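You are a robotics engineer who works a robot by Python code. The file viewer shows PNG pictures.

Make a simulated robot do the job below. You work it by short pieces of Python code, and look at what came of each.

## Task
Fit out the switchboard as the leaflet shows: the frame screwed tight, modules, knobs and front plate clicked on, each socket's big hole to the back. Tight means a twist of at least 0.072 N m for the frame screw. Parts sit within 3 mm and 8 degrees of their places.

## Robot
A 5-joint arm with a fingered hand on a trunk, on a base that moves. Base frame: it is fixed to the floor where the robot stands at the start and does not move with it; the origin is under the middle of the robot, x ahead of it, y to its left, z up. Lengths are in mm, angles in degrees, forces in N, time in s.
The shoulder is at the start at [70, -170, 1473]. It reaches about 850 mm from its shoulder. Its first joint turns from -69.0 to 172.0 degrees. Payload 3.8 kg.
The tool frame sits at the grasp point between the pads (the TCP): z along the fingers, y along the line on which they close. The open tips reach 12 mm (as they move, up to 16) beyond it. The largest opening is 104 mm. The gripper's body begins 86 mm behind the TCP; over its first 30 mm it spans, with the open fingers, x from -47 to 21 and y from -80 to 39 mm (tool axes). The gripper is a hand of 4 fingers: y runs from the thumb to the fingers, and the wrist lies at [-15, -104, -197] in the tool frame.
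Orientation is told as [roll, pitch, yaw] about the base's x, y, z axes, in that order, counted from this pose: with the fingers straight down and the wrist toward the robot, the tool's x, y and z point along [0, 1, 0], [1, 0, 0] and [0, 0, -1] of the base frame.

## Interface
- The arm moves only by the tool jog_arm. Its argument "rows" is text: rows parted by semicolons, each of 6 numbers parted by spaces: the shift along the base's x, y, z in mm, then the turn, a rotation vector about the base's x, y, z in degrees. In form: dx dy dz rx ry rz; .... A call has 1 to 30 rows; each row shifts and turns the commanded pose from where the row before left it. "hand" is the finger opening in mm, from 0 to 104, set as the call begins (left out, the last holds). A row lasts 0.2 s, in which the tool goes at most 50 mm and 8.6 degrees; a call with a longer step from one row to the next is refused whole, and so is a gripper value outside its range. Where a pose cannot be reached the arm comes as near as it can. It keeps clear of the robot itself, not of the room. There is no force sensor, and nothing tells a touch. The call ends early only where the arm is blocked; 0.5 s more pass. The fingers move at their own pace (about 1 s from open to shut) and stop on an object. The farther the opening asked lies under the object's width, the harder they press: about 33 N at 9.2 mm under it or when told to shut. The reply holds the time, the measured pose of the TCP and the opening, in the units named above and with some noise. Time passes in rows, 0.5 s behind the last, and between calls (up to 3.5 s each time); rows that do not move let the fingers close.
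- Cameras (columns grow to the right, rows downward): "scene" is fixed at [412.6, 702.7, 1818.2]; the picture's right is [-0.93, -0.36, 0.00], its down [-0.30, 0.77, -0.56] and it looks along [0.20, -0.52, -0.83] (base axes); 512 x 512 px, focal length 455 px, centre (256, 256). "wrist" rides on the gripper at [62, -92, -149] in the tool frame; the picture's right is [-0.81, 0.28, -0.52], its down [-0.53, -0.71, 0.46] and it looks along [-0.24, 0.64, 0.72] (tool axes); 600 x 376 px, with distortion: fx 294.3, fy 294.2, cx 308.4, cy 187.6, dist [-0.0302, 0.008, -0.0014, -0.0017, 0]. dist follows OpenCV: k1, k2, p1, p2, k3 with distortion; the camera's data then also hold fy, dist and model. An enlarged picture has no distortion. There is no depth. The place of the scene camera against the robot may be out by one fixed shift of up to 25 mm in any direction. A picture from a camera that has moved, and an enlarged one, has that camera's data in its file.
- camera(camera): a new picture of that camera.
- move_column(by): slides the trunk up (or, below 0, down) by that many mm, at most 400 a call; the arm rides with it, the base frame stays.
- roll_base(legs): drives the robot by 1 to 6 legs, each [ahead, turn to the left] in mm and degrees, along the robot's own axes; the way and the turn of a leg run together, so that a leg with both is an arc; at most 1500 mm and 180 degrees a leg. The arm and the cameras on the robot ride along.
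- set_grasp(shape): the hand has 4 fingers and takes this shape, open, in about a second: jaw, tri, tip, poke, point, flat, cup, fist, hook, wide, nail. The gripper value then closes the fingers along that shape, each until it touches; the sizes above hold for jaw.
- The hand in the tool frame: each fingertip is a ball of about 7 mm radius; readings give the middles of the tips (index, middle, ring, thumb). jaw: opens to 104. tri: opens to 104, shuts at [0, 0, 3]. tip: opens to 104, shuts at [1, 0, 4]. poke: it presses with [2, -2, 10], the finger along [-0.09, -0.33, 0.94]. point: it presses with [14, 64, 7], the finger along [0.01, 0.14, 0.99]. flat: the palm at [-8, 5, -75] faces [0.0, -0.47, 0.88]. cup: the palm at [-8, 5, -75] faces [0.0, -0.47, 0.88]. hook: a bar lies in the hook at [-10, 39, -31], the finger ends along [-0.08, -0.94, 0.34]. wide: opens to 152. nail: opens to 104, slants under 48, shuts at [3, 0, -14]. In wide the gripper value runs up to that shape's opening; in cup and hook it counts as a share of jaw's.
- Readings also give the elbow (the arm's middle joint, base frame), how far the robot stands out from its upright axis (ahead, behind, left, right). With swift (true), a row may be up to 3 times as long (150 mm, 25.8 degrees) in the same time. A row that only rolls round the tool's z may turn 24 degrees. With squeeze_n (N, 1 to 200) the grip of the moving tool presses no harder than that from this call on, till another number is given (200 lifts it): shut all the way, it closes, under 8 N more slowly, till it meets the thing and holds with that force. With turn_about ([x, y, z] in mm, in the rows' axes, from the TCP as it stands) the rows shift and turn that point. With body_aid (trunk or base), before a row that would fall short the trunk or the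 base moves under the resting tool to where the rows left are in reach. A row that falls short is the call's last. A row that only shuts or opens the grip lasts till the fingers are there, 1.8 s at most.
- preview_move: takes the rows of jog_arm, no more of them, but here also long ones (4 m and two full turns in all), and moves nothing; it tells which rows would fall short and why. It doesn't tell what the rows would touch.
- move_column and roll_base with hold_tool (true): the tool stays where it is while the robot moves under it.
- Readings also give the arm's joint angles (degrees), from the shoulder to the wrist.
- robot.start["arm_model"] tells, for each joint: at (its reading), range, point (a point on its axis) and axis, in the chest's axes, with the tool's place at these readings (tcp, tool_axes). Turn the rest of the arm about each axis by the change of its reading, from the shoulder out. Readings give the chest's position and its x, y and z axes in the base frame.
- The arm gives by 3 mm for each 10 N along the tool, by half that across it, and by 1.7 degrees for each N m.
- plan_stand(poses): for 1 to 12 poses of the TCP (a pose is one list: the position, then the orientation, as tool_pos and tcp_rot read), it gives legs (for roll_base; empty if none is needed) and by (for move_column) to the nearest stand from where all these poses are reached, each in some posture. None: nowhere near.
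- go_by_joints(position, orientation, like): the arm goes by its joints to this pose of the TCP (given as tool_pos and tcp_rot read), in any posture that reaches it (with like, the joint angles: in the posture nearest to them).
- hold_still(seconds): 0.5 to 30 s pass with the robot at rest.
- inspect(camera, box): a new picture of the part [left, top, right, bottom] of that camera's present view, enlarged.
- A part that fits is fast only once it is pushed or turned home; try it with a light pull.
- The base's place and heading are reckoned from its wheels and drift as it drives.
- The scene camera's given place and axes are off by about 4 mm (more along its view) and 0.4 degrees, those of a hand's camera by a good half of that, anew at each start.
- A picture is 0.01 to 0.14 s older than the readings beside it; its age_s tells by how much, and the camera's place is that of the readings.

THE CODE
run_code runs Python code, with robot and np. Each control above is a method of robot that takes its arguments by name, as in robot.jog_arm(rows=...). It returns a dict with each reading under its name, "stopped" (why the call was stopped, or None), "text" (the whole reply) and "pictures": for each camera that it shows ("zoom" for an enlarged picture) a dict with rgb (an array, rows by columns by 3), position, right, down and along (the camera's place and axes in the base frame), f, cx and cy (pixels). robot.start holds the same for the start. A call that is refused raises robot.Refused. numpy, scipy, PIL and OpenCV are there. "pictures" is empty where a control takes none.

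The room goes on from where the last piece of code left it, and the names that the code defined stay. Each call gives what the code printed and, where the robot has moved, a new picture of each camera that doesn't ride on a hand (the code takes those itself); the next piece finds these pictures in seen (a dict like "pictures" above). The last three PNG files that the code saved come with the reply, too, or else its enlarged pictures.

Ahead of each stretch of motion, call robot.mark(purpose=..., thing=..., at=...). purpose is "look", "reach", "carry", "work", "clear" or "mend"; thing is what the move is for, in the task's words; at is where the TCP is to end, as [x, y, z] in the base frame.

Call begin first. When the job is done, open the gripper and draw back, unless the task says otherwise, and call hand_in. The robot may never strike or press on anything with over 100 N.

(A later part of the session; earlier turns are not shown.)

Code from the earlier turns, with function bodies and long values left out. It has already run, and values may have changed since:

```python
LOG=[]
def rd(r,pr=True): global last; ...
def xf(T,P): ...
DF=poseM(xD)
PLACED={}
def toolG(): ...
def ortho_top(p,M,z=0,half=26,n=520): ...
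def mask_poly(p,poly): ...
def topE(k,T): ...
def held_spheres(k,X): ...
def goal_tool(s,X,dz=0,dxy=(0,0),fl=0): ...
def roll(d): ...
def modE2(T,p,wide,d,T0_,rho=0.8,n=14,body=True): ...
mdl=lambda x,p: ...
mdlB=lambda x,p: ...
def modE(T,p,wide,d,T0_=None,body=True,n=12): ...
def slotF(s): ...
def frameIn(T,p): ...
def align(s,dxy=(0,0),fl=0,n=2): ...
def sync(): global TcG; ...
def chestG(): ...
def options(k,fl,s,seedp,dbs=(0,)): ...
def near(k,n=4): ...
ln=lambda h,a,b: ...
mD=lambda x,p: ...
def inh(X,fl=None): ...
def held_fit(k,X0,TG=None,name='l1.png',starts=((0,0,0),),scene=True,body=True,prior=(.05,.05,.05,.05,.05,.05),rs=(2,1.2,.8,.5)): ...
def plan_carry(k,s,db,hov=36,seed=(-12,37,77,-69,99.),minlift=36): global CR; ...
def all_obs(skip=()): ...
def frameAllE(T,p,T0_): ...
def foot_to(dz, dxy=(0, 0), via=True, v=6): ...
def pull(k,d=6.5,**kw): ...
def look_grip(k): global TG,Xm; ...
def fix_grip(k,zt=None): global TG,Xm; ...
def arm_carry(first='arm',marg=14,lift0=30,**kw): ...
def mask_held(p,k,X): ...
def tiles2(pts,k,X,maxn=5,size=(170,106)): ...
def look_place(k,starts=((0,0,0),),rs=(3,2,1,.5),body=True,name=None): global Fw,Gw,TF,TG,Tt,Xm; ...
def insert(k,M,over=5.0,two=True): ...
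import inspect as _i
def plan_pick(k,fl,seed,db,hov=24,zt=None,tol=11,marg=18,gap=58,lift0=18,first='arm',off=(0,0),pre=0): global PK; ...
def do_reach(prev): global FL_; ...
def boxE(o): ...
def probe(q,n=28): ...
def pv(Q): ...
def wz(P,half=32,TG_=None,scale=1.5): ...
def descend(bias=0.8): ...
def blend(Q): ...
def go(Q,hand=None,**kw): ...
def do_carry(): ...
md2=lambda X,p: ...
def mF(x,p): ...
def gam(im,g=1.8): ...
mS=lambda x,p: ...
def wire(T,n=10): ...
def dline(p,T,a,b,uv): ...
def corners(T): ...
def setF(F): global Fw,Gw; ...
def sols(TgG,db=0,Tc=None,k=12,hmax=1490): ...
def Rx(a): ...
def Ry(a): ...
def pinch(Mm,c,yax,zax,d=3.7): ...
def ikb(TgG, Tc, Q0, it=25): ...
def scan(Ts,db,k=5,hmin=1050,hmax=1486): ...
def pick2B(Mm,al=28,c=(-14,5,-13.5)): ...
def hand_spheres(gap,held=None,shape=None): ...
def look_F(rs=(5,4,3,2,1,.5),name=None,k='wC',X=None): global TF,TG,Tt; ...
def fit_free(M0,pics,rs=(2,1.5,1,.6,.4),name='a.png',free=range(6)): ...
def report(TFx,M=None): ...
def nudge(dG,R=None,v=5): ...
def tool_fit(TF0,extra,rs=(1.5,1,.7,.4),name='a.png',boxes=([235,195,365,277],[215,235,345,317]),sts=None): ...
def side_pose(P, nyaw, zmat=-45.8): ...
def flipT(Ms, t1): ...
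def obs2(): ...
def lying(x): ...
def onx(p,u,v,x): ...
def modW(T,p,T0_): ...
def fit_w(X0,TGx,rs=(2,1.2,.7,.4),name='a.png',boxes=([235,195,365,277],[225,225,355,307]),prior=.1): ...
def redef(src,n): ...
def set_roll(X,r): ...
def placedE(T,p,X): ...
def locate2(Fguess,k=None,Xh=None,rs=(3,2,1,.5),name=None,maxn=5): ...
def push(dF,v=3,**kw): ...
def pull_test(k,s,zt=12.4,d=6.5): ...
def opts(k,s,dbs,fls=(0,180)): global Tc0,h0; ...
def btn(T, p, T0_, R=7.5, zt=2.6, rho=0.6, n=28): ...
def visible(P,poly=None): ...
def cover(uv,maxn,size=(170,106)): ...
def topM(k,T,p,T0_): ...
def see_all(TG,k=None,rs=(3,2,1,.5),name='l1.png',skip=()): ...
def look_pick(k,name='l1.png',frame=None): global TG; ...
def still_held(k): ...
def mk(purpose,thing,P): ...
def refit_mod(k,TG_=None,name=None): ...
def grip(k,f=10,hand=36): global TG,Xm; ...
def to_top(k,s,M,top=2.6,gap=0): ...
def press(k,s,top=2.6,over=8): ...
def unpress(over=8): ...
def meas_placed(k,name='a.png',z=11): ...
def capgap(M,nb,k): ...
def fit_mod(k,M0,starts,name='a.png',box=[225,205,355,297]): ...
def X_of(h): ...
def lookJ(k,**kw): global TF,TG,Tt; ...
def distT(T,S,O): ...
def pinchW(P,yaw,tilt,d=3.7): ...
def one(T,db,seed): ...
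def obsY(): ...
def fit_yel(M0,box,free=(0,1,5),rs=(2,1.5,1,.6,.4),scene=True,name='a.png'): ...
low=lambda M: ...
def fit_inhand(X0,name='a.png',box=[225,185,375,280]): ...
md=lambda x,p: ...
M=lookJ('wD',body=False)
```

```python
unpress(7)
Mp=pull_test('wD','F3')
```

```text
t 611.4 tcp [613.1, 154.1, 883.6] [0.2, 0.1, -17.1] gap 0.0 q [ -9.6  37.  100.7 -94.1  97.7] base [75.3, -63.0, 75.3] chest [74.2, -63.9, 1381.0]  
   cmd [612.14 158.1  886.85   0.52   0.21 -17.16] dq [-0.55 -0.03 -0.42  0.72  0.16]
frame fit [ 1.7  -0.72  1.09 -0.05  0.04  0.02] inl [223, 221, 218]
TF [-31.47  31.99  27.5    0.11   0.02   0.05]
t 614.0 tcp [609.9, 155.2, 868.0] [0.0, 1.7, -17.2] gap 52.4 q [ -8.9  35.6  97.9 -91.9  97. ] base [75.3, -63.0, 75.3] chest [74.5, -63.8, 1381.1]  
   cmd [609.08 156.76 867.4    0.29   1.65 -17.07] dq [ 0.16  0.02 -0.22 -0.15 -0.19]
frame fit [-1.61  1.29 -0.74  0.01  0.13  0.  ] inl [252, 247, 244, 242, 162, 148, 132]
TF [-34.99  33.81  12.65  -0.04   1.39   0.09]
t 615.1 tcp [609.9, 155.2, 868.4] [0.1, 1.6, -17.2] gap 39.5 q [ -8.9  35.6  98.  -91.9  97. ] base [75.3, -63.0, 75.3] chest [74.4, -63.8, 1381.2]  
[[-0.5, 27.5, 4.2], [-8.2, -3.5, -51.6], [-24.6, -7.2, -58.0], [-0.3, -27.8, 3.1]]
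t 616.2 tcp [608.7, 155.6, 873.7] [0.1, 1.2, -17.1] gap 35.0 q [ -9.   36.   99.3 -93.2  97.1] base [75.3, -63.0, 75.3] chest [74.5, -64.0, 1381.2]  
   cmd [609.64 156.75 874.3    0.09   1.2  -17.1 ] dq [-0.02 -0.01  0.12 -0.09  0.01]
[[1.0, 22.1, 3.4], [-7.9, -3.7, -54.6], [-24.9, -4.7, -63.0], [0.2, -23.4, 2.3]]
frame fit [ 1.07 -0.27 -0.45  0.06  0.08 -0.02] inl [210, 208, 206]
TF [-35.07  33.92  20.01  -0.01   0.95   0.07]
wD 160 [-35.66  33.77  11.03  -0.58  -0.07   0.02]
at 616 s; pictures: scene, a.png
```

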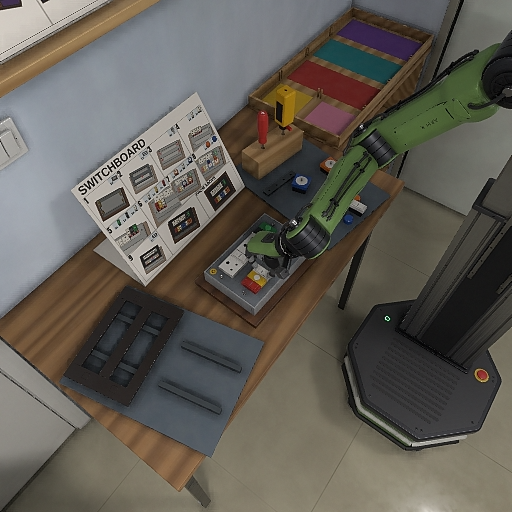

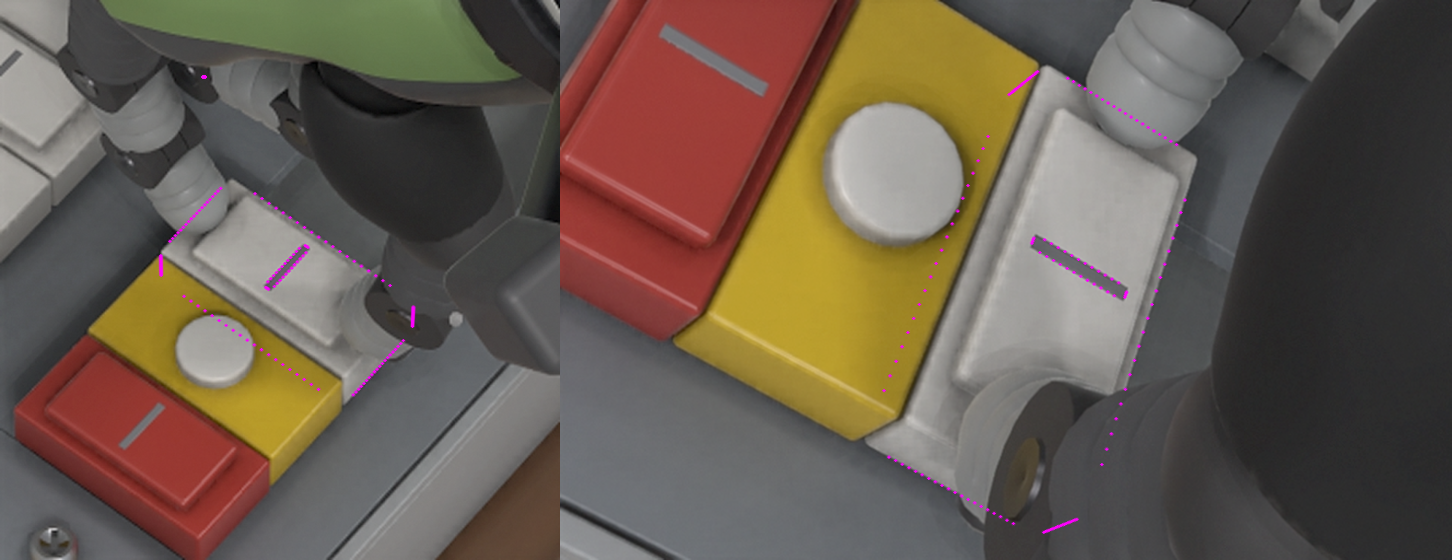

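```python
PLACED['wD']=slotF('F3'); frameAllE.c.clear()
for r in LOG:
    f=np.array(r['fingertips'])
    if r['shape']=='tri' and 200<r['clock']<300: print(r['clock'],r['tool_pos'],r['finger_gap'],f[0],f[1],f[3])
opts('blu','F4',[-240,-210,-180,-150,-120,-70,-50,-30,-10],fls=(0,180))
```

```text
200.3 [620.3, 237.7, 1057.8] 31.0 [10.1 20.5  4.1] [-9.3 23.6  3.4] [ -9.7 -27.8   2.4]
203.5 [629.3, 228.2, 1043.2] 31.0 [ 9.9 19.9  4.3] [-7.4 23.6  2.6] [ -6.5 -29.4   2.5]
204.3 [628.7, 232.4, 1042.4] 32.6 [ 8.6 21.   3.5] [-8.6 22.4  3. ] [ -1.4 -29.7   2.6]
205.2 [628.2, 231.9, 1042.5] 33.0 [ 8.1 22.1  3.6] [-8.6 22.4  3. ] [ -0.7 -29.3   3.3]
205.9 [627.6, 230.8, 1043.2] 32.9 [ 8.1 22.1  3.6] [-8.6 22.4  3. ] [ -0.6 -28.6   3.3]
206.8 [627.3, 230.4, 1048.0] 32.4 [ 8.1 22.1  3.6] [-9.  22.9  4.1] [ -1.5 -27.9   3.3]
208.5 [629.6, 228.9, 1041.0] 32.2 [ 8.1 22.1  3.6] [-7.9 23.4  3. ] [ -1.1 -27.5   2.8]
216.4 [628.6, 228.0, 1107.1] 31.8 [ 8.1 22.1  3.6] [-9.1 23.5  3. ] [ -1.1 -28.4   3.4]
218.6 [573.6, 32.2, 1108.4] 31.7 [ 8.1 22.1  3.6] [-8.9 22.9  3.9] [ -1.1 -28.4   3.4]
223.9 [717.5, -303.9, 1082.8] 31.0 [ 9.5 20.9  4.5] [-7.4 23.9  3.2] [ -1.1 -28.4   3.4]
225.5 [726.3, -302.6, 1063.2] 31.0 [ 9.5 20.9  4.5] [-7.4 23.9  3.2] [ -1.1 -28.4   3.4]
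227.6 [728.0, -306.2, 1003.4] 29.9 [ 8.5 22.1  4. ] [-9.4 22.5  4. ] [  0.3 -29.    3.1]
230.7 [729.1, -306.6, 1067.2] 71.7 [ 7.9 42.   4.1] [-8.5 42.9  4. ] [ -1.2 -43.4   3.1]
234.9 [530.2, -168.3, 924.4] 59.4 [ 7.3 36.7  3.2] [-9.1 37.5  4.3] [  0.3 -37.6   2.9]
236.5 [531.3, -166.9, 838.5] 59.4 [ 7.3 36.7  3.2] [-9.1 37.5  4.3] [  0.3 -37.6   2.9]
237.8 [531.7, -167.0, 838.2] 40.5 [ 8.7 27.   3.9] [-7.2 26.3  3.4] [  0.1 -26.7   2.1]
238.8 [532.3, -168.7, 877.3] 40.1 [ 8.7 27.   3.9] [-7.2 26.3  3.4] [  0.1 -26.7   2.1]
241.7 [586.4, -188.6, 908.0] 39.2 [ 8.7 27.   3.9] [-7.2 26.3  3.4] [  0.1 -26.7   2.1]
243.6 [666.3, 109.2, 908.7] 39.2 [ 8.7 27.   3.9] [-7.2 26.3  3.4] [  0.1 -26.7   2.1]
244.6 [667.3, 102.3, 908.1] 39.2 [ 8.7 27.   3.9] [-7.2 26.3  3.4] [  0.1 -26.7   2.1]
245.6 [667.6, 102.9, 888.6] 39.2 [ 8.7 27.   3.9] [-7.2 26.3  3.4] [  0.1 -26.7   2.1]
246.3 [667.0, 105.7, 892.1] 39.2 [ 8.7 27.   3.9] [-7.2 26.3  3.4] [  0.1 -26.7   2.1]
247.2 [669.7, 105.7, 877.1] 37.4 [ 9.3 25.7  3.5] [-9.5 26.4  4. ] [ -0.1 -24.5   3.1]
248.1 [668.4, 107.0, 865.8] 37.7 [ 9.3 25.7  3.5] [-9.1 25.3  3.4] [  0.5 -26.8   2.7]
248.7 [668.8, 107.1, 862.4] 38.0 [ 9.8 25.   4.2] [-9.1 25.3  3.4] [  0.5 -26.8   2.7]
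249.4 [668.4, 107.2, 860.3] 38.6 [ 8.6 25.7  3.7] [-9.4 24.7  4.2] [  0.4 -26.8   2.5]
250.2 [668.2, 105.9, 866.2] 38.2 [ 8.8 25.4  4.2] [-8.6 27.1  4.8] [  0.4 -26.8   2.5]
251.4 [668.7, 105.2, 867.1] 55.8 [ 9.2 35.   4. ] [-9.1 35.   3.6] [  0.2 -36.7   3.2]
252.8 [668.4, 104.6, 931.5] 56.6 [ 7.7 35.2  3.9] [-9.1 35.   3.6] [  0.2 -36.7   3.2]
255.2 [569.9, -111.1, 860.6] 56.6 [ 7.7 35.2  3.9] [-9.1 35.   3.6] [  0.2 -36.7   3.2]
256.3 [567.6, -113.1, 841.5] 56.6 [ 7.7 35.2  3.9] [-9.1 35.   3.6] [  0.2 -36.7   3.2]
257.4 [567.6, -113.0, 841.5] 39.2 [ 8.1 27.1  3.7] [-7.6 26.8  4.1] [  0.6 -27.4   3.1]
258.6 [568.2, -111.5, 886.8] 39.3 [ 7.2 26.6  4.4] [-7.6 26.8  4.1] [  0.6 -27.4   3.1]
262.6 [679.4, 136.4, 905.1] 39.3 [ 7.2 26.6  4.4] [-8.6 26.1  3.7] [  0.6 -27.4   3.1]
263.7 [677.1, 138.7, 891.0] 39.3 [ 7.2 26.6  4.4] [-8.6 26.1  3.7] [  0.6 -27.4   3.1]
264.7 [679.1, 138.2, 880.0] 39.0 [ 7.2 26.6  4.4] [-8.6 26.1  3.7] [ -1.3 -27.6   3.3]
265.6 [677.8, 139.5, 866.3] 38.2 [ 8.1 23.5  4.4] [-9.5 23.7  3.4] [ -0.1 -26.4   1. ]
266.8 [677.8, 140.5, 869.3] 33.8 [ 8.8 23.   4.2] [-8.8 22.9  3.9] [  1.  -25.8   4. ]
268.1 [678.3, 137.1, 869.8] 57.0 [ 9.3 36.   4. ] [-9.4 35.5  4. ] [  0.8 -37.6   2.6]
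271.1 [508.0, -69.1, 862.3] 57.3 [ 9.3 36.   4. ] [-9.4 35.5  4. ] [  0.8 -37.6   2.6]
272.3 [507.4, -66.8, 841.5] 57.3 [ 9.3 36.   4. ] [-9.4 35.5  4. ] [  0.8 -37.6   2.6]
272.8 [505.8, -68.8, 840.2] 57.3 [ 9.3 36.   4. ] [-9.4 35.5  4. ] [  0.8 -37.6   2.6]
274.3 [506.0, -69.0, 840.3] 38.2 [ 7.8 26.8  4.2] [-8.7 27.2  3.3] [  0.2 -26.9   2.8]
277.6 [685.4, 172.1, 906.0] 37.7 [ 9.4 26.9  4. ] [-9.3 27.2  4.3] [  0.5 -27.6   2.8]
278.7 [688.0, 171.0, 891.4] 37.7 [ 9.4 26.9  4. ] [-9.3 27.2  4.3] [  0.5 -27.6   2.8]
279.6 [688.3, 172.5, 880.3] 36.3 [ 9.1 25.4  4. ] [-9.4 24.9  4.2] [  1.  -26.2   3. ]
280.6 [688.6, 171.9, 865.8] 35.3 [ 8.3 24.1  3.8] [-9.6 23.6  3.8] [  1.1 -25.3   3.4]
281.6 [688.0, 172.0, 867.5] 34.6 [ 8.3 24.1  3.8] [-8.2 24.4  3.5] [  0.7 -25.9   3.8]
283.2 [687.4, 171.8, 867.8] 57.4 [ 9.1 35.6  3.2] [-8.2 35.8  3.9] [ -0.3 -37.    3.5]
284.3 [689.0, 171.1, 897.3] 57.4 [ 9.1 35.6  3.2] [-8.2 35.8  3.9] [ -0.3 -37.    3.5]
288.9 [673.3, -150.6, 937.1] 57.4 [ 9.1 35.6  3.2] [-8.2 35.8  3.9] [ -0.3 -37.    3.5]
290.7 [637.2, -285.0, 937.9] 57.4 [ 9.1 35.6  3.2] [-8.2 35.8  3.9] [ -0.3 -37.    3.5]
292.2 [637.9, -285.1, 854.4] 57.4 [ 9.1 35.6  3.2] [-8.2 35.8  3.9] [ -0.3 -37.    3.5]
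293.6 [637.2, -285.6, 838.8] 57.4 [ 9.1 35.6  3.2] [-8.2 35.8  3.9] [ -0.3 -37.    3.5]
294.3 [637.0, -286.8, 841.5] 57.4 [ 9.1 35.6  3.2] [-8.2 35.8  3.9] [ -0.3 -37.    3.5]
295.8 [636.7, -286.4, 841.8] 38.8 [ 8.9 26.   4.5] [-8.6 25.9  4.3] [  0.1 -28.1   3.4]
297.1 [635.1, -287.2, 906.1] 38.5 [ 7.6 26.   3.5] [-8.6 25.9  4.3] [ -0.1 -28.9   3.1]
-240 [-19  39  68 -45  90] h1470 m47 | - | -
-210 [-25  41  73 -44  94] h1465 m41 | - | -
-180 [-32  44  78 -44 100] h1452 m33 | - | -
-150 [-42  50  86 -45 109] h1428 m23 | - | -
-120 - | - | [  12   38  103 -114   84] h1231 m1
-70 - | - | [  -1   37  102 -102   93] h1318 m13
-50 - | - | [ -6  37 102 -99  95] h1340 m16
-30 - | - | [-10  37 102 -96  98] h1357 m19
-10 - | - | [-14  37 103 -93 100] h1371 m21
at 616 s; pictures: none, as the robot has not moved
```

```python
_s=last['shape']; last['shape']='tri'
try: plan_pick('blu',0,[-32,44,78,-44,100],-180,first='roll',marg=22,hov=30)
finally: last['shape']=_s
```

```text
[ -9.  36.  99. -93.  97.] [ -44. -150.   92.] [-0.  1. -3.]
[-13.  38.  99. -88.  98.] [ -31. -169.   81.] [ 0.  -0.4 -0.8]
[-18.  40.  99. -83.  99.] [ -18. -188.   71.] [ 0.  -1.5  2. ]
[-22.  42.  98. -78. 100.] [  -6. -206.   61.] [ 0.1 -2.3  4.7]
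[-26.  44.  97. -72. 102.] [   6. -224.   51.] [ 0.1 -2.6  7.2]
[-30.  46.  95. -66. 103.] [  17. -240.   43.] [ 0.3 -2.7  9.9]
[-33.  48.  94. -60. 104.] [  27. -255.   36.] [ 0.5 -2.4 12.8]
[-36.  49.  91. -54. 105.] [  40. -275.   26.] [ 0.5 -1.9 14.4]
[-38.  49.  86. -48. 106.] [  58. -300.   13.] [ 0.3 -1.4 14.3]
[-38.  49.  86. -48. 106.] [  58. -300.   13.] [ 0.3 -1.4 14.3]
{'blu': 15, 'blu_s': 25}
roll {}
down {'blu': 15, 'blu_s': 25}
pre 71.0 post 0.0 ideal 71.0 pick [-32.  44.  78. -44. 100.] hover [-38.  49.  86. -48. 106.] [  57.75 -300.24   12.55    0.35   -1.38   14.25] grasp [  57.92 -300.13  -17.29   -0.      0.01   14.06]
at 616 s; pictures: none, as the robot has not moved
```

```python
src='''def do_reach2(prev,shape=None,open0=54):
    global FL_
    P=PK; mk('clear',prev,TG[:3,3]+[0,0,max(20,P['pre'])]); qs=qc.copy()
    if len(P['Qa'])>1: run_path(np.vstack([[qs],retime2(P['Qa'],v=10,v0=5,v1=6)]),hand=open0)
    else: rd(robot.jog_arm(rows='0 0 0 0 0 0',hand=open0))
    if P['pre']>0: col(P['pre'])
    mk('reach',THING[P['k']],P['Tp'][:3,3])
    if shape: rd(robot.set_grasp(shape=shape))
    if P['db'] and P['first']!='arm': roll(P['db'])
    go(P['Qb'],hand=P['gap'],v=40,w=8,v0=14,v1=8)
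    if P['db'] and P['first']=='arm':
        roll(P['db'])
        if P['post']>-.5: rd(robot.hold_still(seconds=0.5),False)
    if P['post']<=-.5: col(P['post'])
    FL_=P['fl']
'''
redef(src,'do_reach2'); do_reach2('white switch','tri')
meas_placed('wD'); look_pick('blu'); print(last['fingertips'])
```

```text
t 617.1 tcp [608.7, 157.4, 873.4] [0.1, 1.2, -17.1] gap 52.5 q [ -9.1  36.   99.1 -93.   97.1] base [75.3, -63.0, 75.3] chest [74.2, -63.8, 1381.1]  
t 618.5 tcp [609.2, 157.3, 944.5] [0.0, 1.3, -17.0] gap 52.4 q [ -9.   35.9  99.1 -92.9  97.1] base [75.3, -63.0, 75.3] chest [73.6, -63.9, 1452.6]  
t 619.4 tcp [608.5, 158.2, 945.5] [0.0, 1.3, -17.0] gap 94.3 q [ -9.   36.   99.1 -93.   97.1] base [75.3, -63.0, 75.3] chest [73.4, -64.1, 1452.6]  
t 621.4 tcp [562.9, -19.6, 943.0] [-0.1, 1.3, -17.1] gap 98.3 q [ -9.   36.   99.2 -93.   97.1] base [30.4, -241.4, 75.1] chest [28.6, -238.0, 1452.7]  
t 623.6 tcp [624.5, -192.6, 866.6] [0.7, -1.0, 0.1] gap 57.9 q [-38.4  49.3  86.2 -47.8 106.9] base [30.4, -241.5, 75.1] chest [27.2, -242.4, 1451.6]  
   cmd [ 623.79 -192.98  865.14    0.51   -1.21    0.08] dq [-0.42  0.21  0.15  0.22  0.44]
fit [-35.62  33.67  11.     0.     0.     0.19] n 106 inl 103 rms 0.067 sd [0.02 0.03 0.16]
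['blu', 'ora'] fit [-1.14 -2.64  0.84 -0.02 -0.03  0.15] [310, 307, 303]
read [  57.91 -306.69   11.95    0.45   -1.3    14.26] 
seen [  59.07 -304.05   11.11    0.47   -1.28   14.11] 
goal [  57.92 -300.13  -17.29    0.      0.     14.06]
[[7.5, 36.0, 4.2], [-9.2, 36.7, 4.0], [-25.9, -6.2, -55.7], [0.3, -37.2, 3.1]]
at 624 s; pictures: scene, a.png, l1.png
```

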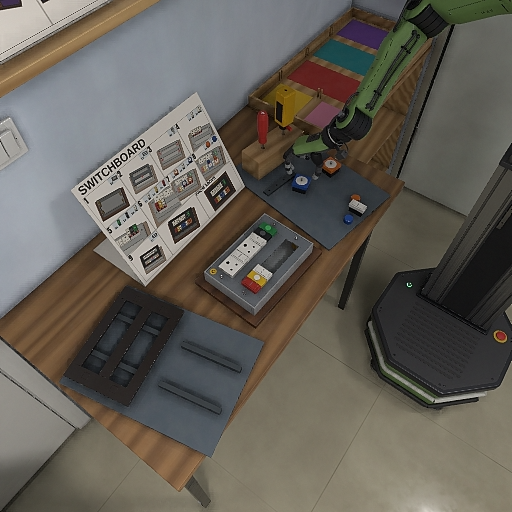

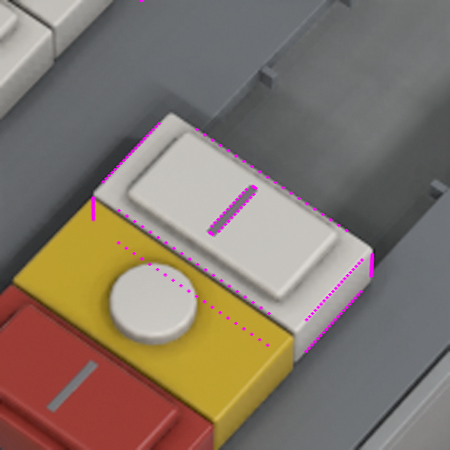

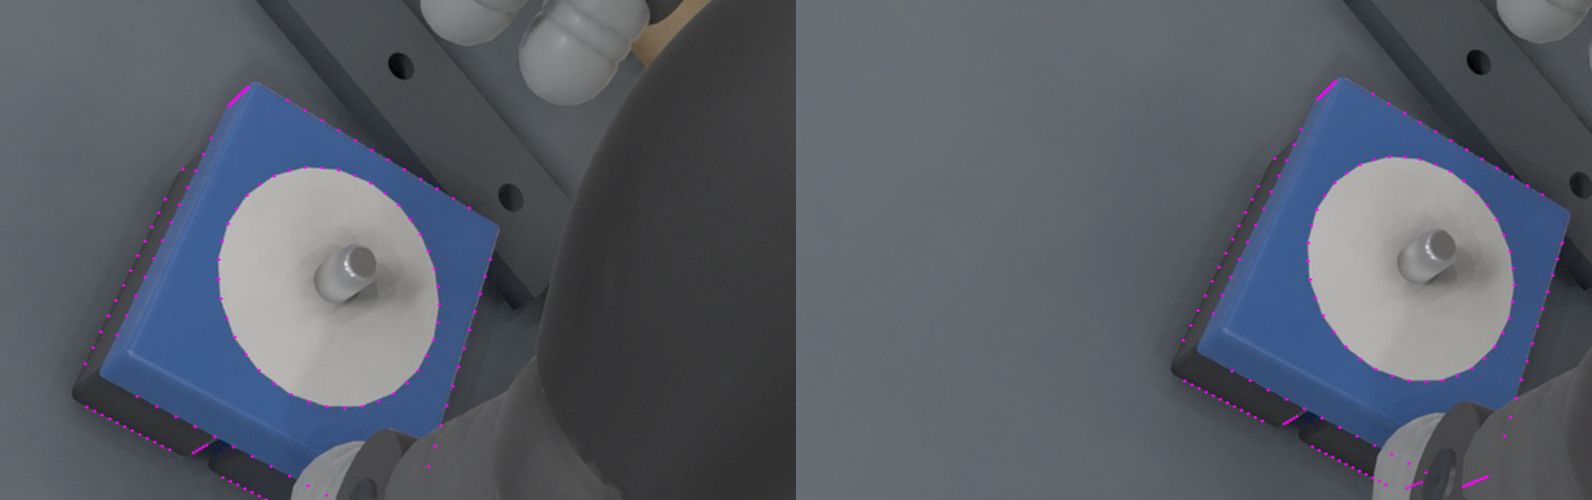

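```python
descend(0.3); look_grip('blu')
```

```text
end [  57.92 -300.13  -17.59    0.     -0.     14.06]
t 625.0 tcp [623.3, -188.5, 837.4] [0.2, 0.3, 0.1] gap 57.9 q [-32.3  44.4  78.7 -44.5 100.1] base [30.4, -241.5, 75.1] chest [27.2, -242.3, 1451.6]  
   cmd [ 623.29 -190.21  836.9     0.14    0.12    0.03] dq [ 0.07 -0.01 -0.08  0.12 -0.12]
['blu', 'ora'] fit [-1.95 -1.85  1.25  0.29 -0.02  0.03] [217, 217, 215]
read [  55.88 -301.09  -16.28    0.14   -0.04   14.22] 
seen [  57.83 -299.32  -17.54   -0.14    0.05   14.19] 
goal [  57.92 -300.13  -17.29    0.      0.     14.06]
n 111 sd [0.1  0.05 0.19 0.05 0.04 0.1 ]
by neighbours [-0.11 -0.81  1.85  0.14 -0.05 -0.13] own [-0.15 -0.84  1.88  0.13 -0.04 -0.22]
at 625 s; pictures: scene, l1.png
```

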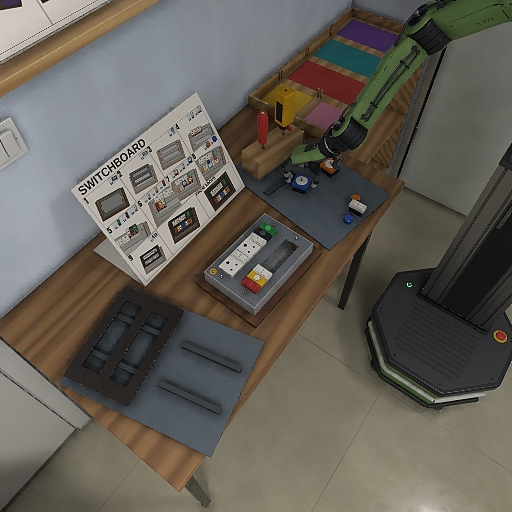

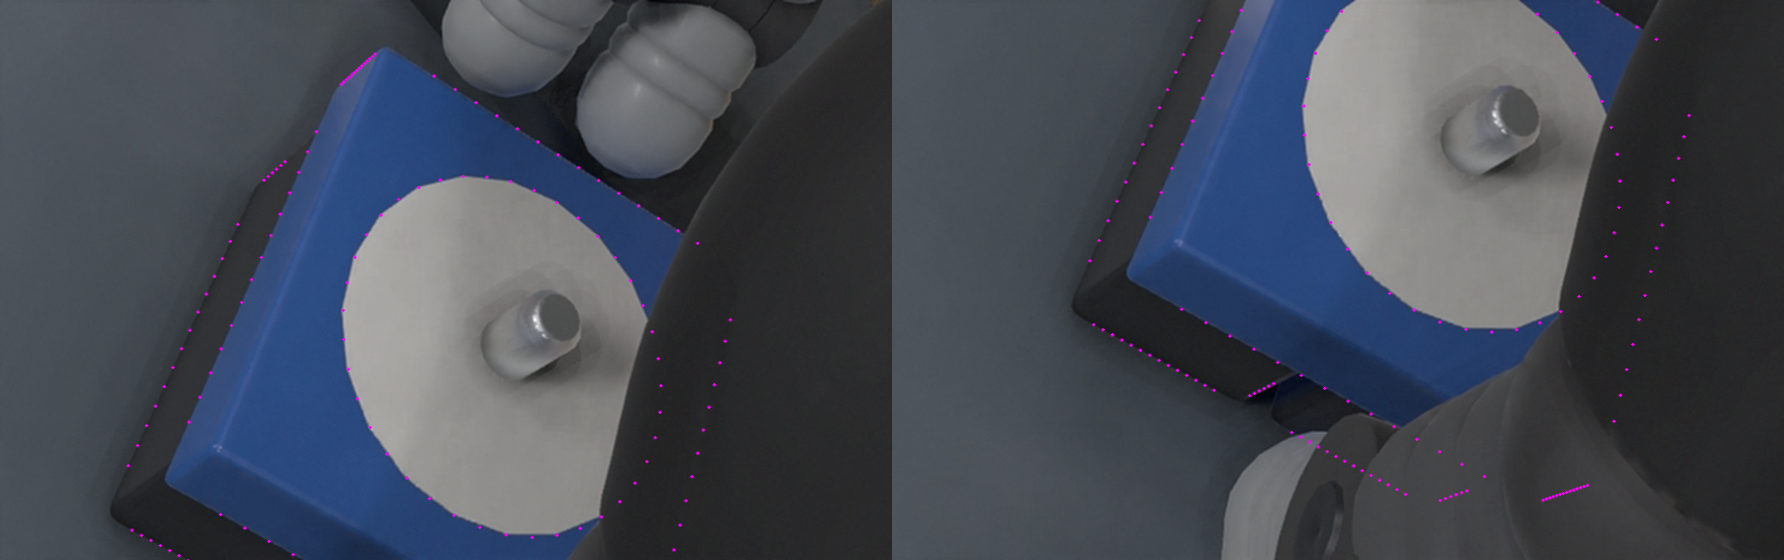

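```python
grip2('blu',zin=1.9,f=8,hand=24)
plan_carry('blu','F4',150,hov=42,minlift=34,seed=(-11,38,102,-94,99.))
arm_carry('arm',marg=20,lift0=44)
```

```text
t 626.5 tcp [623.7, -188.7, 837.5] [0.1, 0.2, 0.1] gap 39.7 q [-32.2  44.4  78.7 -44.6 100.1] base [30.4, -241.5, 75.1] chest [27.3, -242.4, 1451.6]  
   cmd [ 623.63 -189.9   836.78    0.16    0.12    0.14] dq [ 0.1  0.   0.  -0.1  0. ]
[[9.3, 26.0, 3.3], [-8.5, 26.1, 4.2], [-25.2, -7.8, -61.7], [-0.3, -29.2, 2.7]]
n 102 sd [0.09 0.05 0.16 0.11 0.13 0.1 ]
in hand [-0.85 -0.53  1.85  0.1   0.62  0.13] [  56.46 -300.21  -15.69   -0.04    0.67   14.31]
lift 33.0 then -117.6 h place 1346 [  -9.   39.  107. -102.   98.] [-41.5   -2.46  50.96  -0.26  -1.97  -3.32]
[-34.  46.  82. -46. 102.] [  58. -299.   26.] [-0.  -0.5 14.2]
[-33.  46.  86. -53. 103.] [  48. -286.   39.] [-0.6 -1.3 11.7]
[-31.  46.  90. -60. 104.] [  38. -271.   52.] [-1.  -2.2  9.2]
[-29.  45.  94. -67. 104.] [  27. -254.   68.] [-1.1 -3.   6.7]
[-26.  44.  97. -75. 104.] [  14. -236.   86.] [-1.1 -3.6  4.4]
[-23.  43. 101. -82. 103.] [  -0. -215.  105.] [-1.  -3.8  2.1]
[-19.  42. 103. -89. 101.] [ -15. -194.  126.] [-0.8 -3.6  0. ]
[-14.  41. 106. -96. 100.] [ -29. -173.  147.] [-0.5 -3.  -1.8]
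[  -9.   39.  107. -102.   98.] [ -44. -152.  169.] [-0.3 -2.  -3.3]
[  -9.   39.  107. -102.   98.] [ -44. -152.  169.] [-0.3 -2.  -3.3]
{}
roll {}
at 627 s; pictures: scene, l1.png
```

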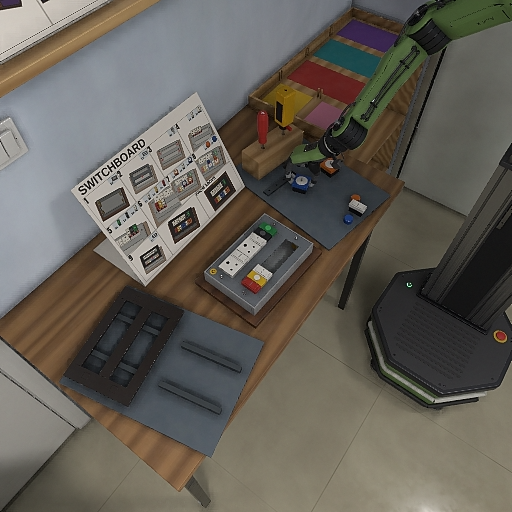

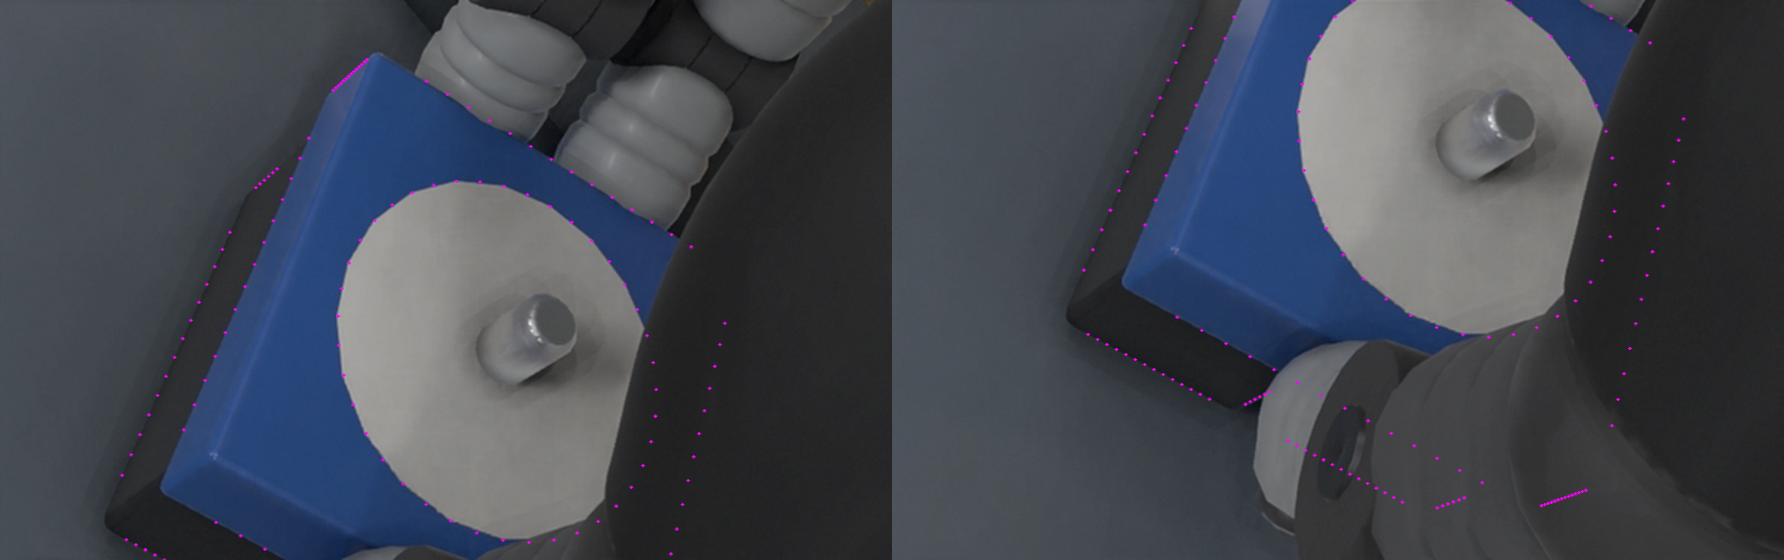

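```python
redef(_i.getsource(do_carry).replace("        roll(CR['db'])\n        if not","        roll(CR['db']); still_held(CR['k'])\n        if not"),'do_carry')
do_carry(); M=look_arrive('blu'); print(last['fingertips'])
```

```text
t 627.6 tcp [623.0, -188.0, 870.6] [0.1, 0.2, 0.1] gap 39.7 q [-32.6  44.7  79.2 -44.8 100.5] base [30.4, -241.5, 75.1] chest [29.5, -242.5, 1483.8]  
n 108 sd [0.1  0.05 0.16 0.17 0.12 0.1 ]
held [ 0.04 -0.01 -0.07 -0.05 -0.02  0.02]
t 630.6 tcp [561.2, -22.0, 1025.0] [-0.3, -1.9, -17.3] gap 39.7 q [  -9.    38.9  107.4 -101.9   97.2] base [30.4, -241.5, 75.1] chest [26.5, -240.7, 1484.4]  
   cmd [ 560.39  -21.27 1024.66    0.02   -1.86  -17.44] dq [ 0.15 -0.14 -0.07 -0.09 -0.44]
n 124 sd [0.09 0.05 0.16 0.1  0.12 0.1 ]
held [-0.01  0.07 -0.07  0.02 -0.04  0.11]
t 632.4 tcp [600.6, 125.0, 1022.8] [-0.3, -1.6, -17.7] gap 38.5 q [  -8.8   38.8  107.2 -102.1   97.5] base [62.5, -95.3, 74.9] chest [66.7, -95.3, 1483.6]  
n 120 sd [0.11 0.06 0.2  0.1  0.12 0.12]
held [-0.5   0.39 -0.42 -0.21 -0.66 -0.99]
t 634.3 tcp [598.5, 122.6, 906.4] [-0.2, -1.9, -17.6] gap 38.5 q [  -8.9   38.9  107.4 -102.3   97.5] base [62.5, -95.4, 74.9] chest [66.5, -97.6, 1365.9]  
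n 110 sd [0.13 0.06 0.21 0.2  0.12 0.11]
frame fit [ 0.42 -0.62 -1.01 -0.16 -0.38  0.11] inl [400, 388, 384]
joint [-0.14  0.15 -0.14 -0.11 -0.19 -0.02  0.2  -0.08 -0.39 -0.12  0.01  0.07] n 562 sd [0.04 0.04 0.04 0.02 0.03 0.02 0.07 0.04 0.14 0.11 0.09 0.08]
TF [-35.17  -1.55  52.39  -0.18  -1.81  -0.52] in hand [-1.02 -0.56  0.93 -0.61 -0.04 -0.66] 
module [-36.93  -2.1   53.27  -0.77  -1.85  -1.17] foot [-35.97  -2.52  23.29] slot [-36.   0.]
[[9.3, 26.0, 3.3], [-8.7, 26.1, 3.2], [-25.9, -4.8, -64.1], [-0.3, -28.8, 2.5]]
at 634 s; pictures: scene, l1.png, a.png
```

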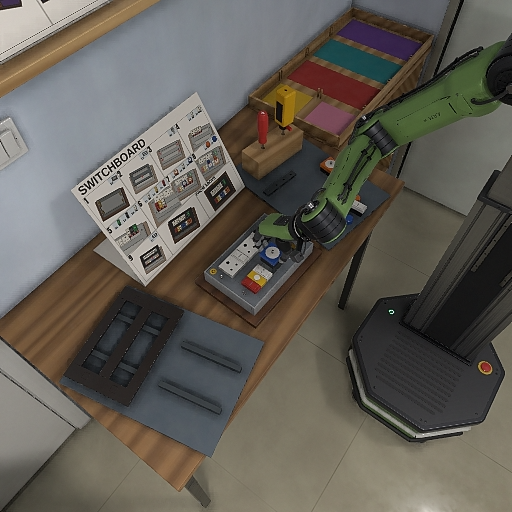

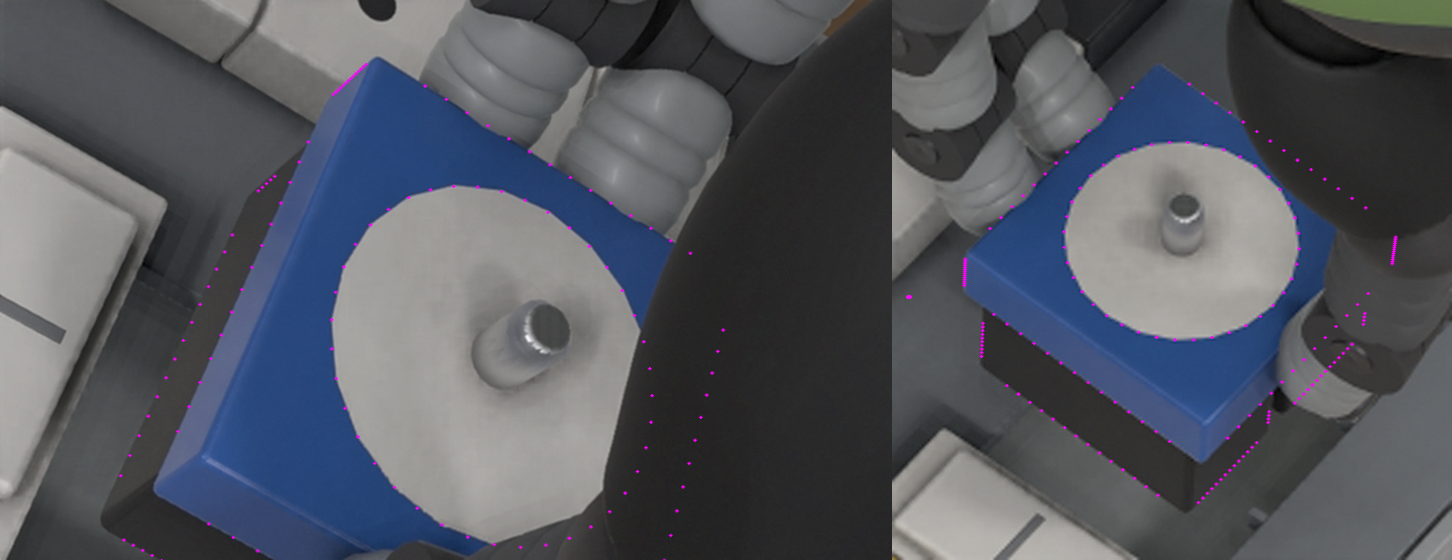

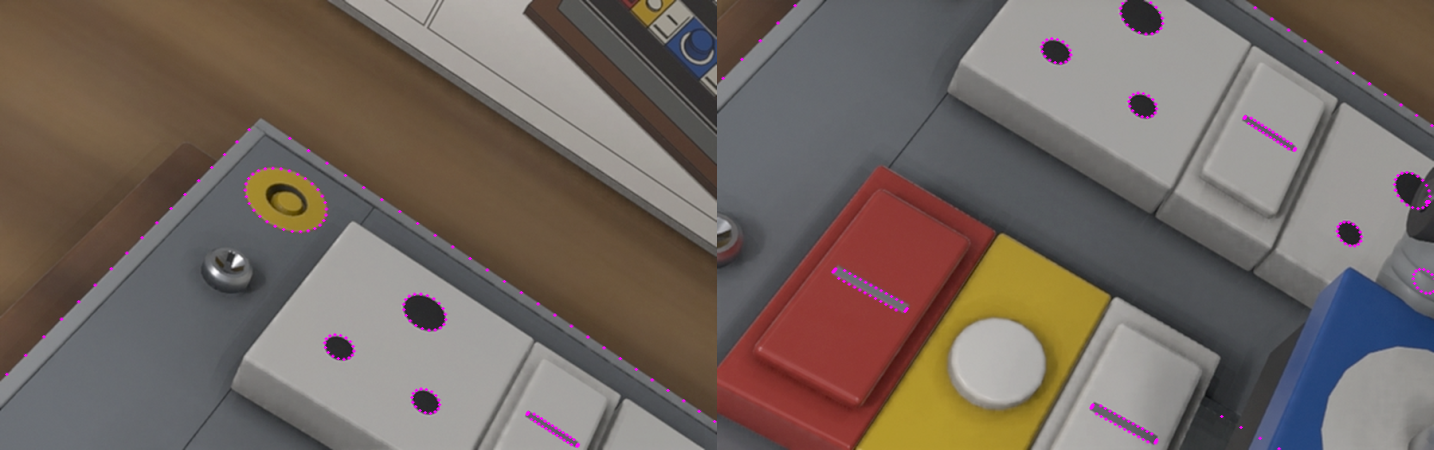

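```python
foot_to(22,(0,-.2),lean=0.5,yaw=0.1)
M=lookJ('blu',body=False,pX=(1,1,1,4,1,.1)); print(capgap(M,'wD','blu'),last['fingertips'])
```

```text
end module [-36.34  -0.42  33.     0.43  -0.66   0.09]
t 635.8 tcp [600.4, 124.9, 885.5] [1.1, -0.5, -16.4] gap 38.5 q [ -9.9  38.  104.6 -96.8  97.9] base [62.5, -95.4, 74.9] chest [66.9, -97.4, 1365.9]  
   cmd [600.72 124.5  886.14   0.97  -0.59 -16.32] dq [ 0.08 -0.02 -0.1   0.07  0.09]
frame fit [-1.53 -0.96  0.59 -0.1  -0.02  0.02] inl [313, 298, 296]
joint [-0.01 -0.01  0.03  0.02  0.07 -0.   -0.12  0.08  0.2   0.06  0.02  0.08] n 497 sd [0.04 0.03 0.04 0.02 0.03 0.01 0.07 0.04 0.13 0.14 0.17 0.09]
TF [-34.52   0.63  31.43   1.11  -0.46   0.68] in hand [-1.14 -0.48  1.14 -0.55 -0.02 -0.58] 
module [-36.37   0.11  32.54   0.57  -0.47   0.1 ] foot [-36.12   0.4    2.55] slot [-36.   0.]
[0.27 0.33] [[9.3, 26.0, 3.3], [-8.7, 26.1, 3.2], [-25.9, -4.8, -64.1], [-0.3, -28.8, 2.5]]
at 636 s; pictures: scene, l1.png, a.png
```

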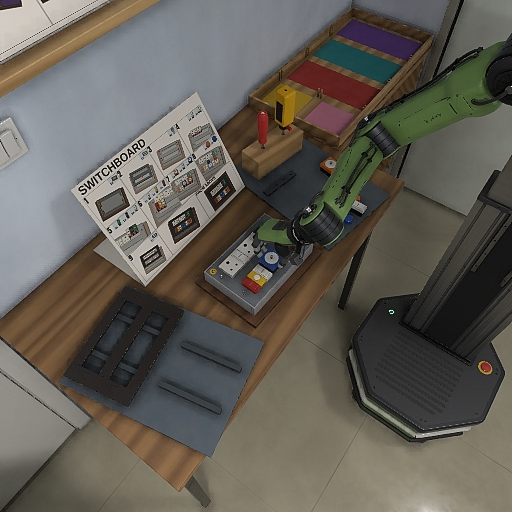

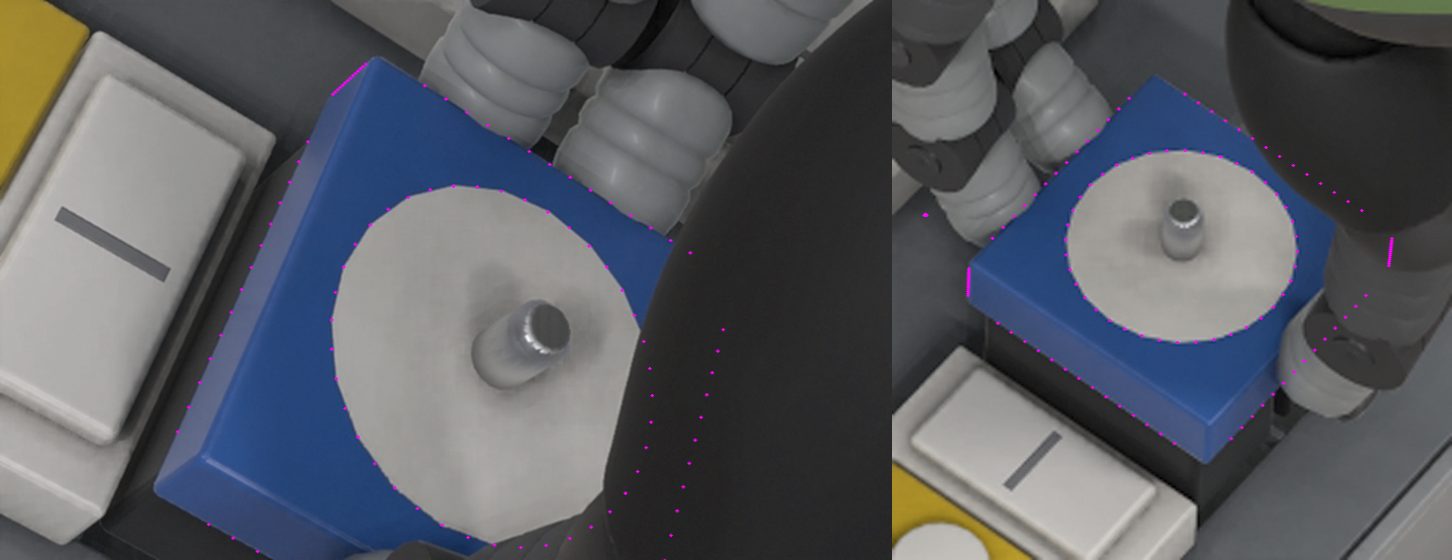

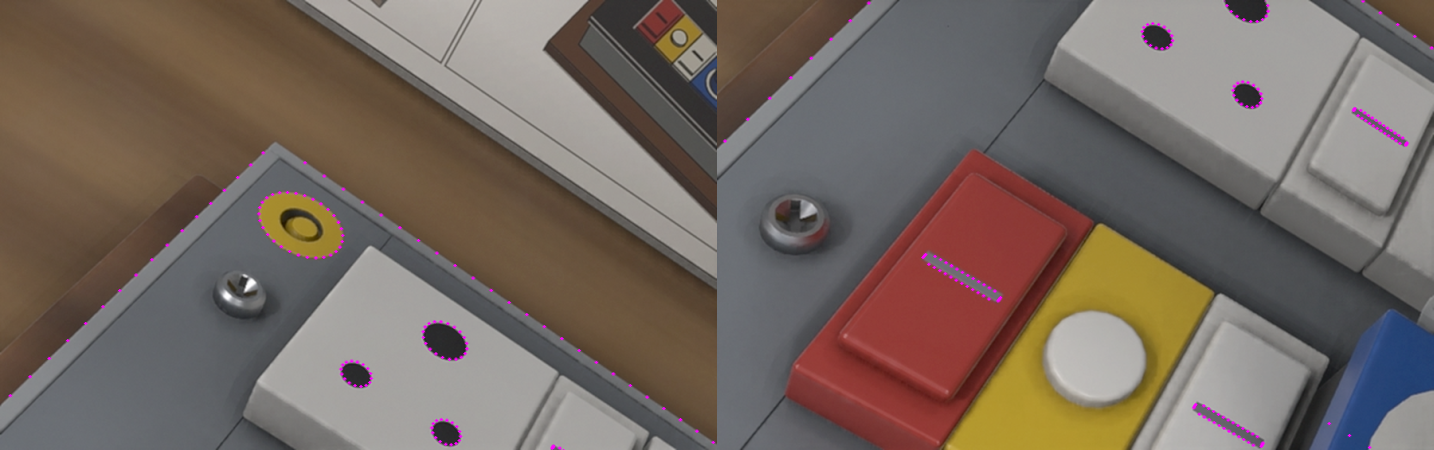

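```python
foot_to(13.5,(0,-.2),lean=0.6,yaw=0.1,v=4)
M=lookJ('blu',body=False,pX=(1,1,1,4,1,.1)); print(capgap(M,'wD','blu'),last['fingertips'])
```

```text
end module [-35.99  -0.51  24.5    0.6    0.01   0.1 ]
t 636.7 tcp [601.1, 124.4, 878.9] [1.0, -0.2, -16.4] gap 38.4 q [-10.   37.5 103.3 -95.4  97.9] base [62.5, -95.3, 74.9] chest [66.6, -97.3, 1365.9]  
   cmd [600.98 124.48 878.11   1.12  -0.1  -16.4 ] dq [ 0.01 -0.03  0.01 -0.09 -0.04]
frame fit [ 0.22  0.72 -0.05 -0.02 -0.03 -0.11] inl [202, 199, 197]
joint [ 0.1   0.56 -0.23 -0.36 -0.15 -0.18 -0.09 -0.23  0.3   0.28  0.07  0.41] n 324 sd [0.03 0.04 0.04 0.03 0.02 0.02 0.08 0.05 0.16 0.24 0.22 0.1 ]
TF [-33.87   3.37  23.56   0.85  -0.14   0.57] in hand [-1.24 -0.7   1.44 -0.27  0.05 -0.17] 
module [-35.81   2.63  24.98   0.58  -0.08   0.39] foot [-35.77   2.94  -5.01] slot [-36.   0.]
[-2.15 -2.31] [[9.3, 26.0, 3.3], [-8.7, 26.1, 3.2], [-25.9, -4.8, -64.1], [-0.3, -28.8, 2.5]]
at 637 s; pictures: scene, l1.png, a.png
```

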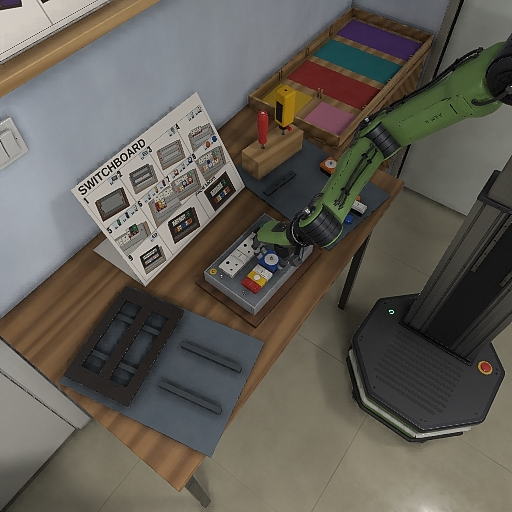

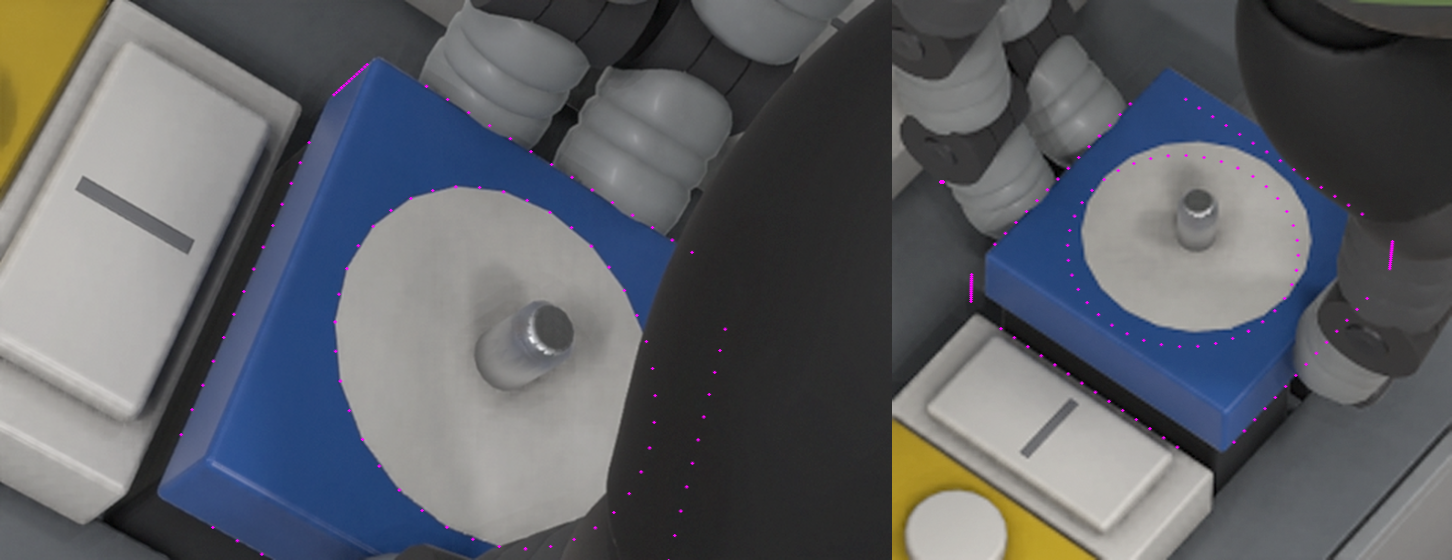

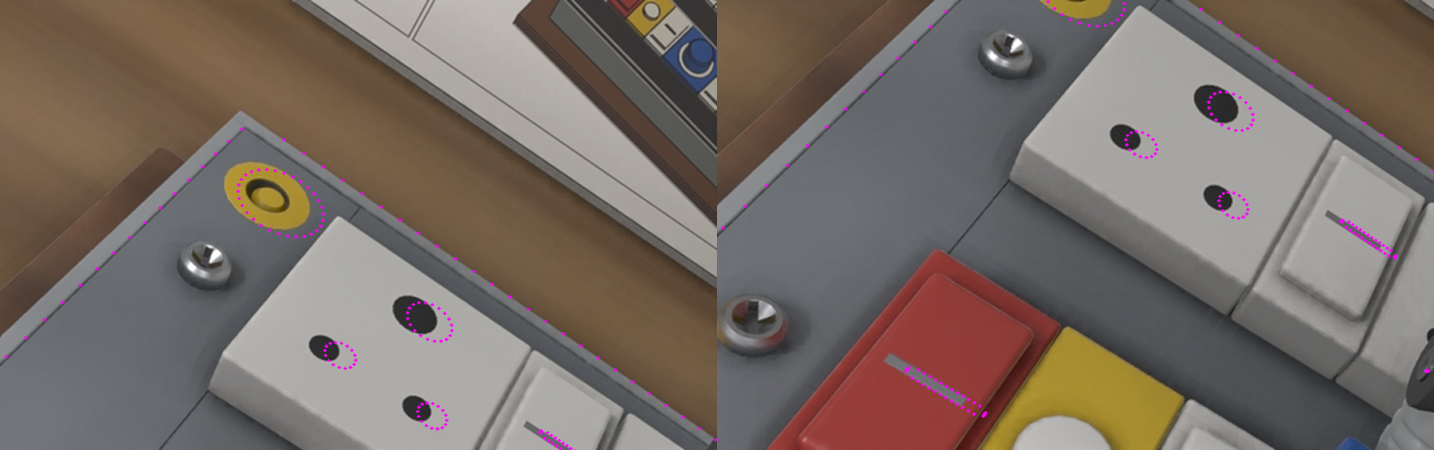

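```python
src='''def lookJ(k,guess=None,**kw):
    global Tt,TF,TG
    TFp=np.linalg.inv(DF)@TcG@fk(qread()) if guess is None else guess; Tt=toolFromPic(robot.camera(camera='wrist')['pictures']['wrist'])
    Tt,F=locate2(Tt@np.linalg.inv(TFp),k,Xm,rs=(3.5,2.5,1.5,1,.5)); TF=np.linalg.inv(F)@Tt; TG=DF@TF; return joint_place(k,**kw)
'''
redef(src,'lookJ')
Xm=X_of([-1.14,-.48,1.14,-.55,-.02,-.58])
M=lookJ('blu',body=False,pX=(1,1,1,4,1,.1)); print(capgap(M,'wD','blu'))
```

```text
frame fit [-0.17 -0.32 -1.08  0.15  0.16  0.  ] inl [299, 296, 285]
joint [ 0.24 -0.04 -0.6   0.17 -0.13  0.01  0.21 -0.36 -0.28  0.41  0.21  0.57] n 456 sd [0.04 0.03 0.04 0.02 0.03 0.02 0.07 0.05 0.14 0.19 0.19 0.1 ]
TF [-34.02   0.09  23.79   1.1   -0.25   0.67] in hand [-0.94 -0.85  0.86 -0.14  0.2  -0.01] 
module [-35.65  -0.79  24.63   0.96  -0.05   0.67] foot [-35.63  -0.29  -5.37] slot [-36.   0.]
[1.32 0.94]
at 637 s; pictures: l1.png, a.png
```

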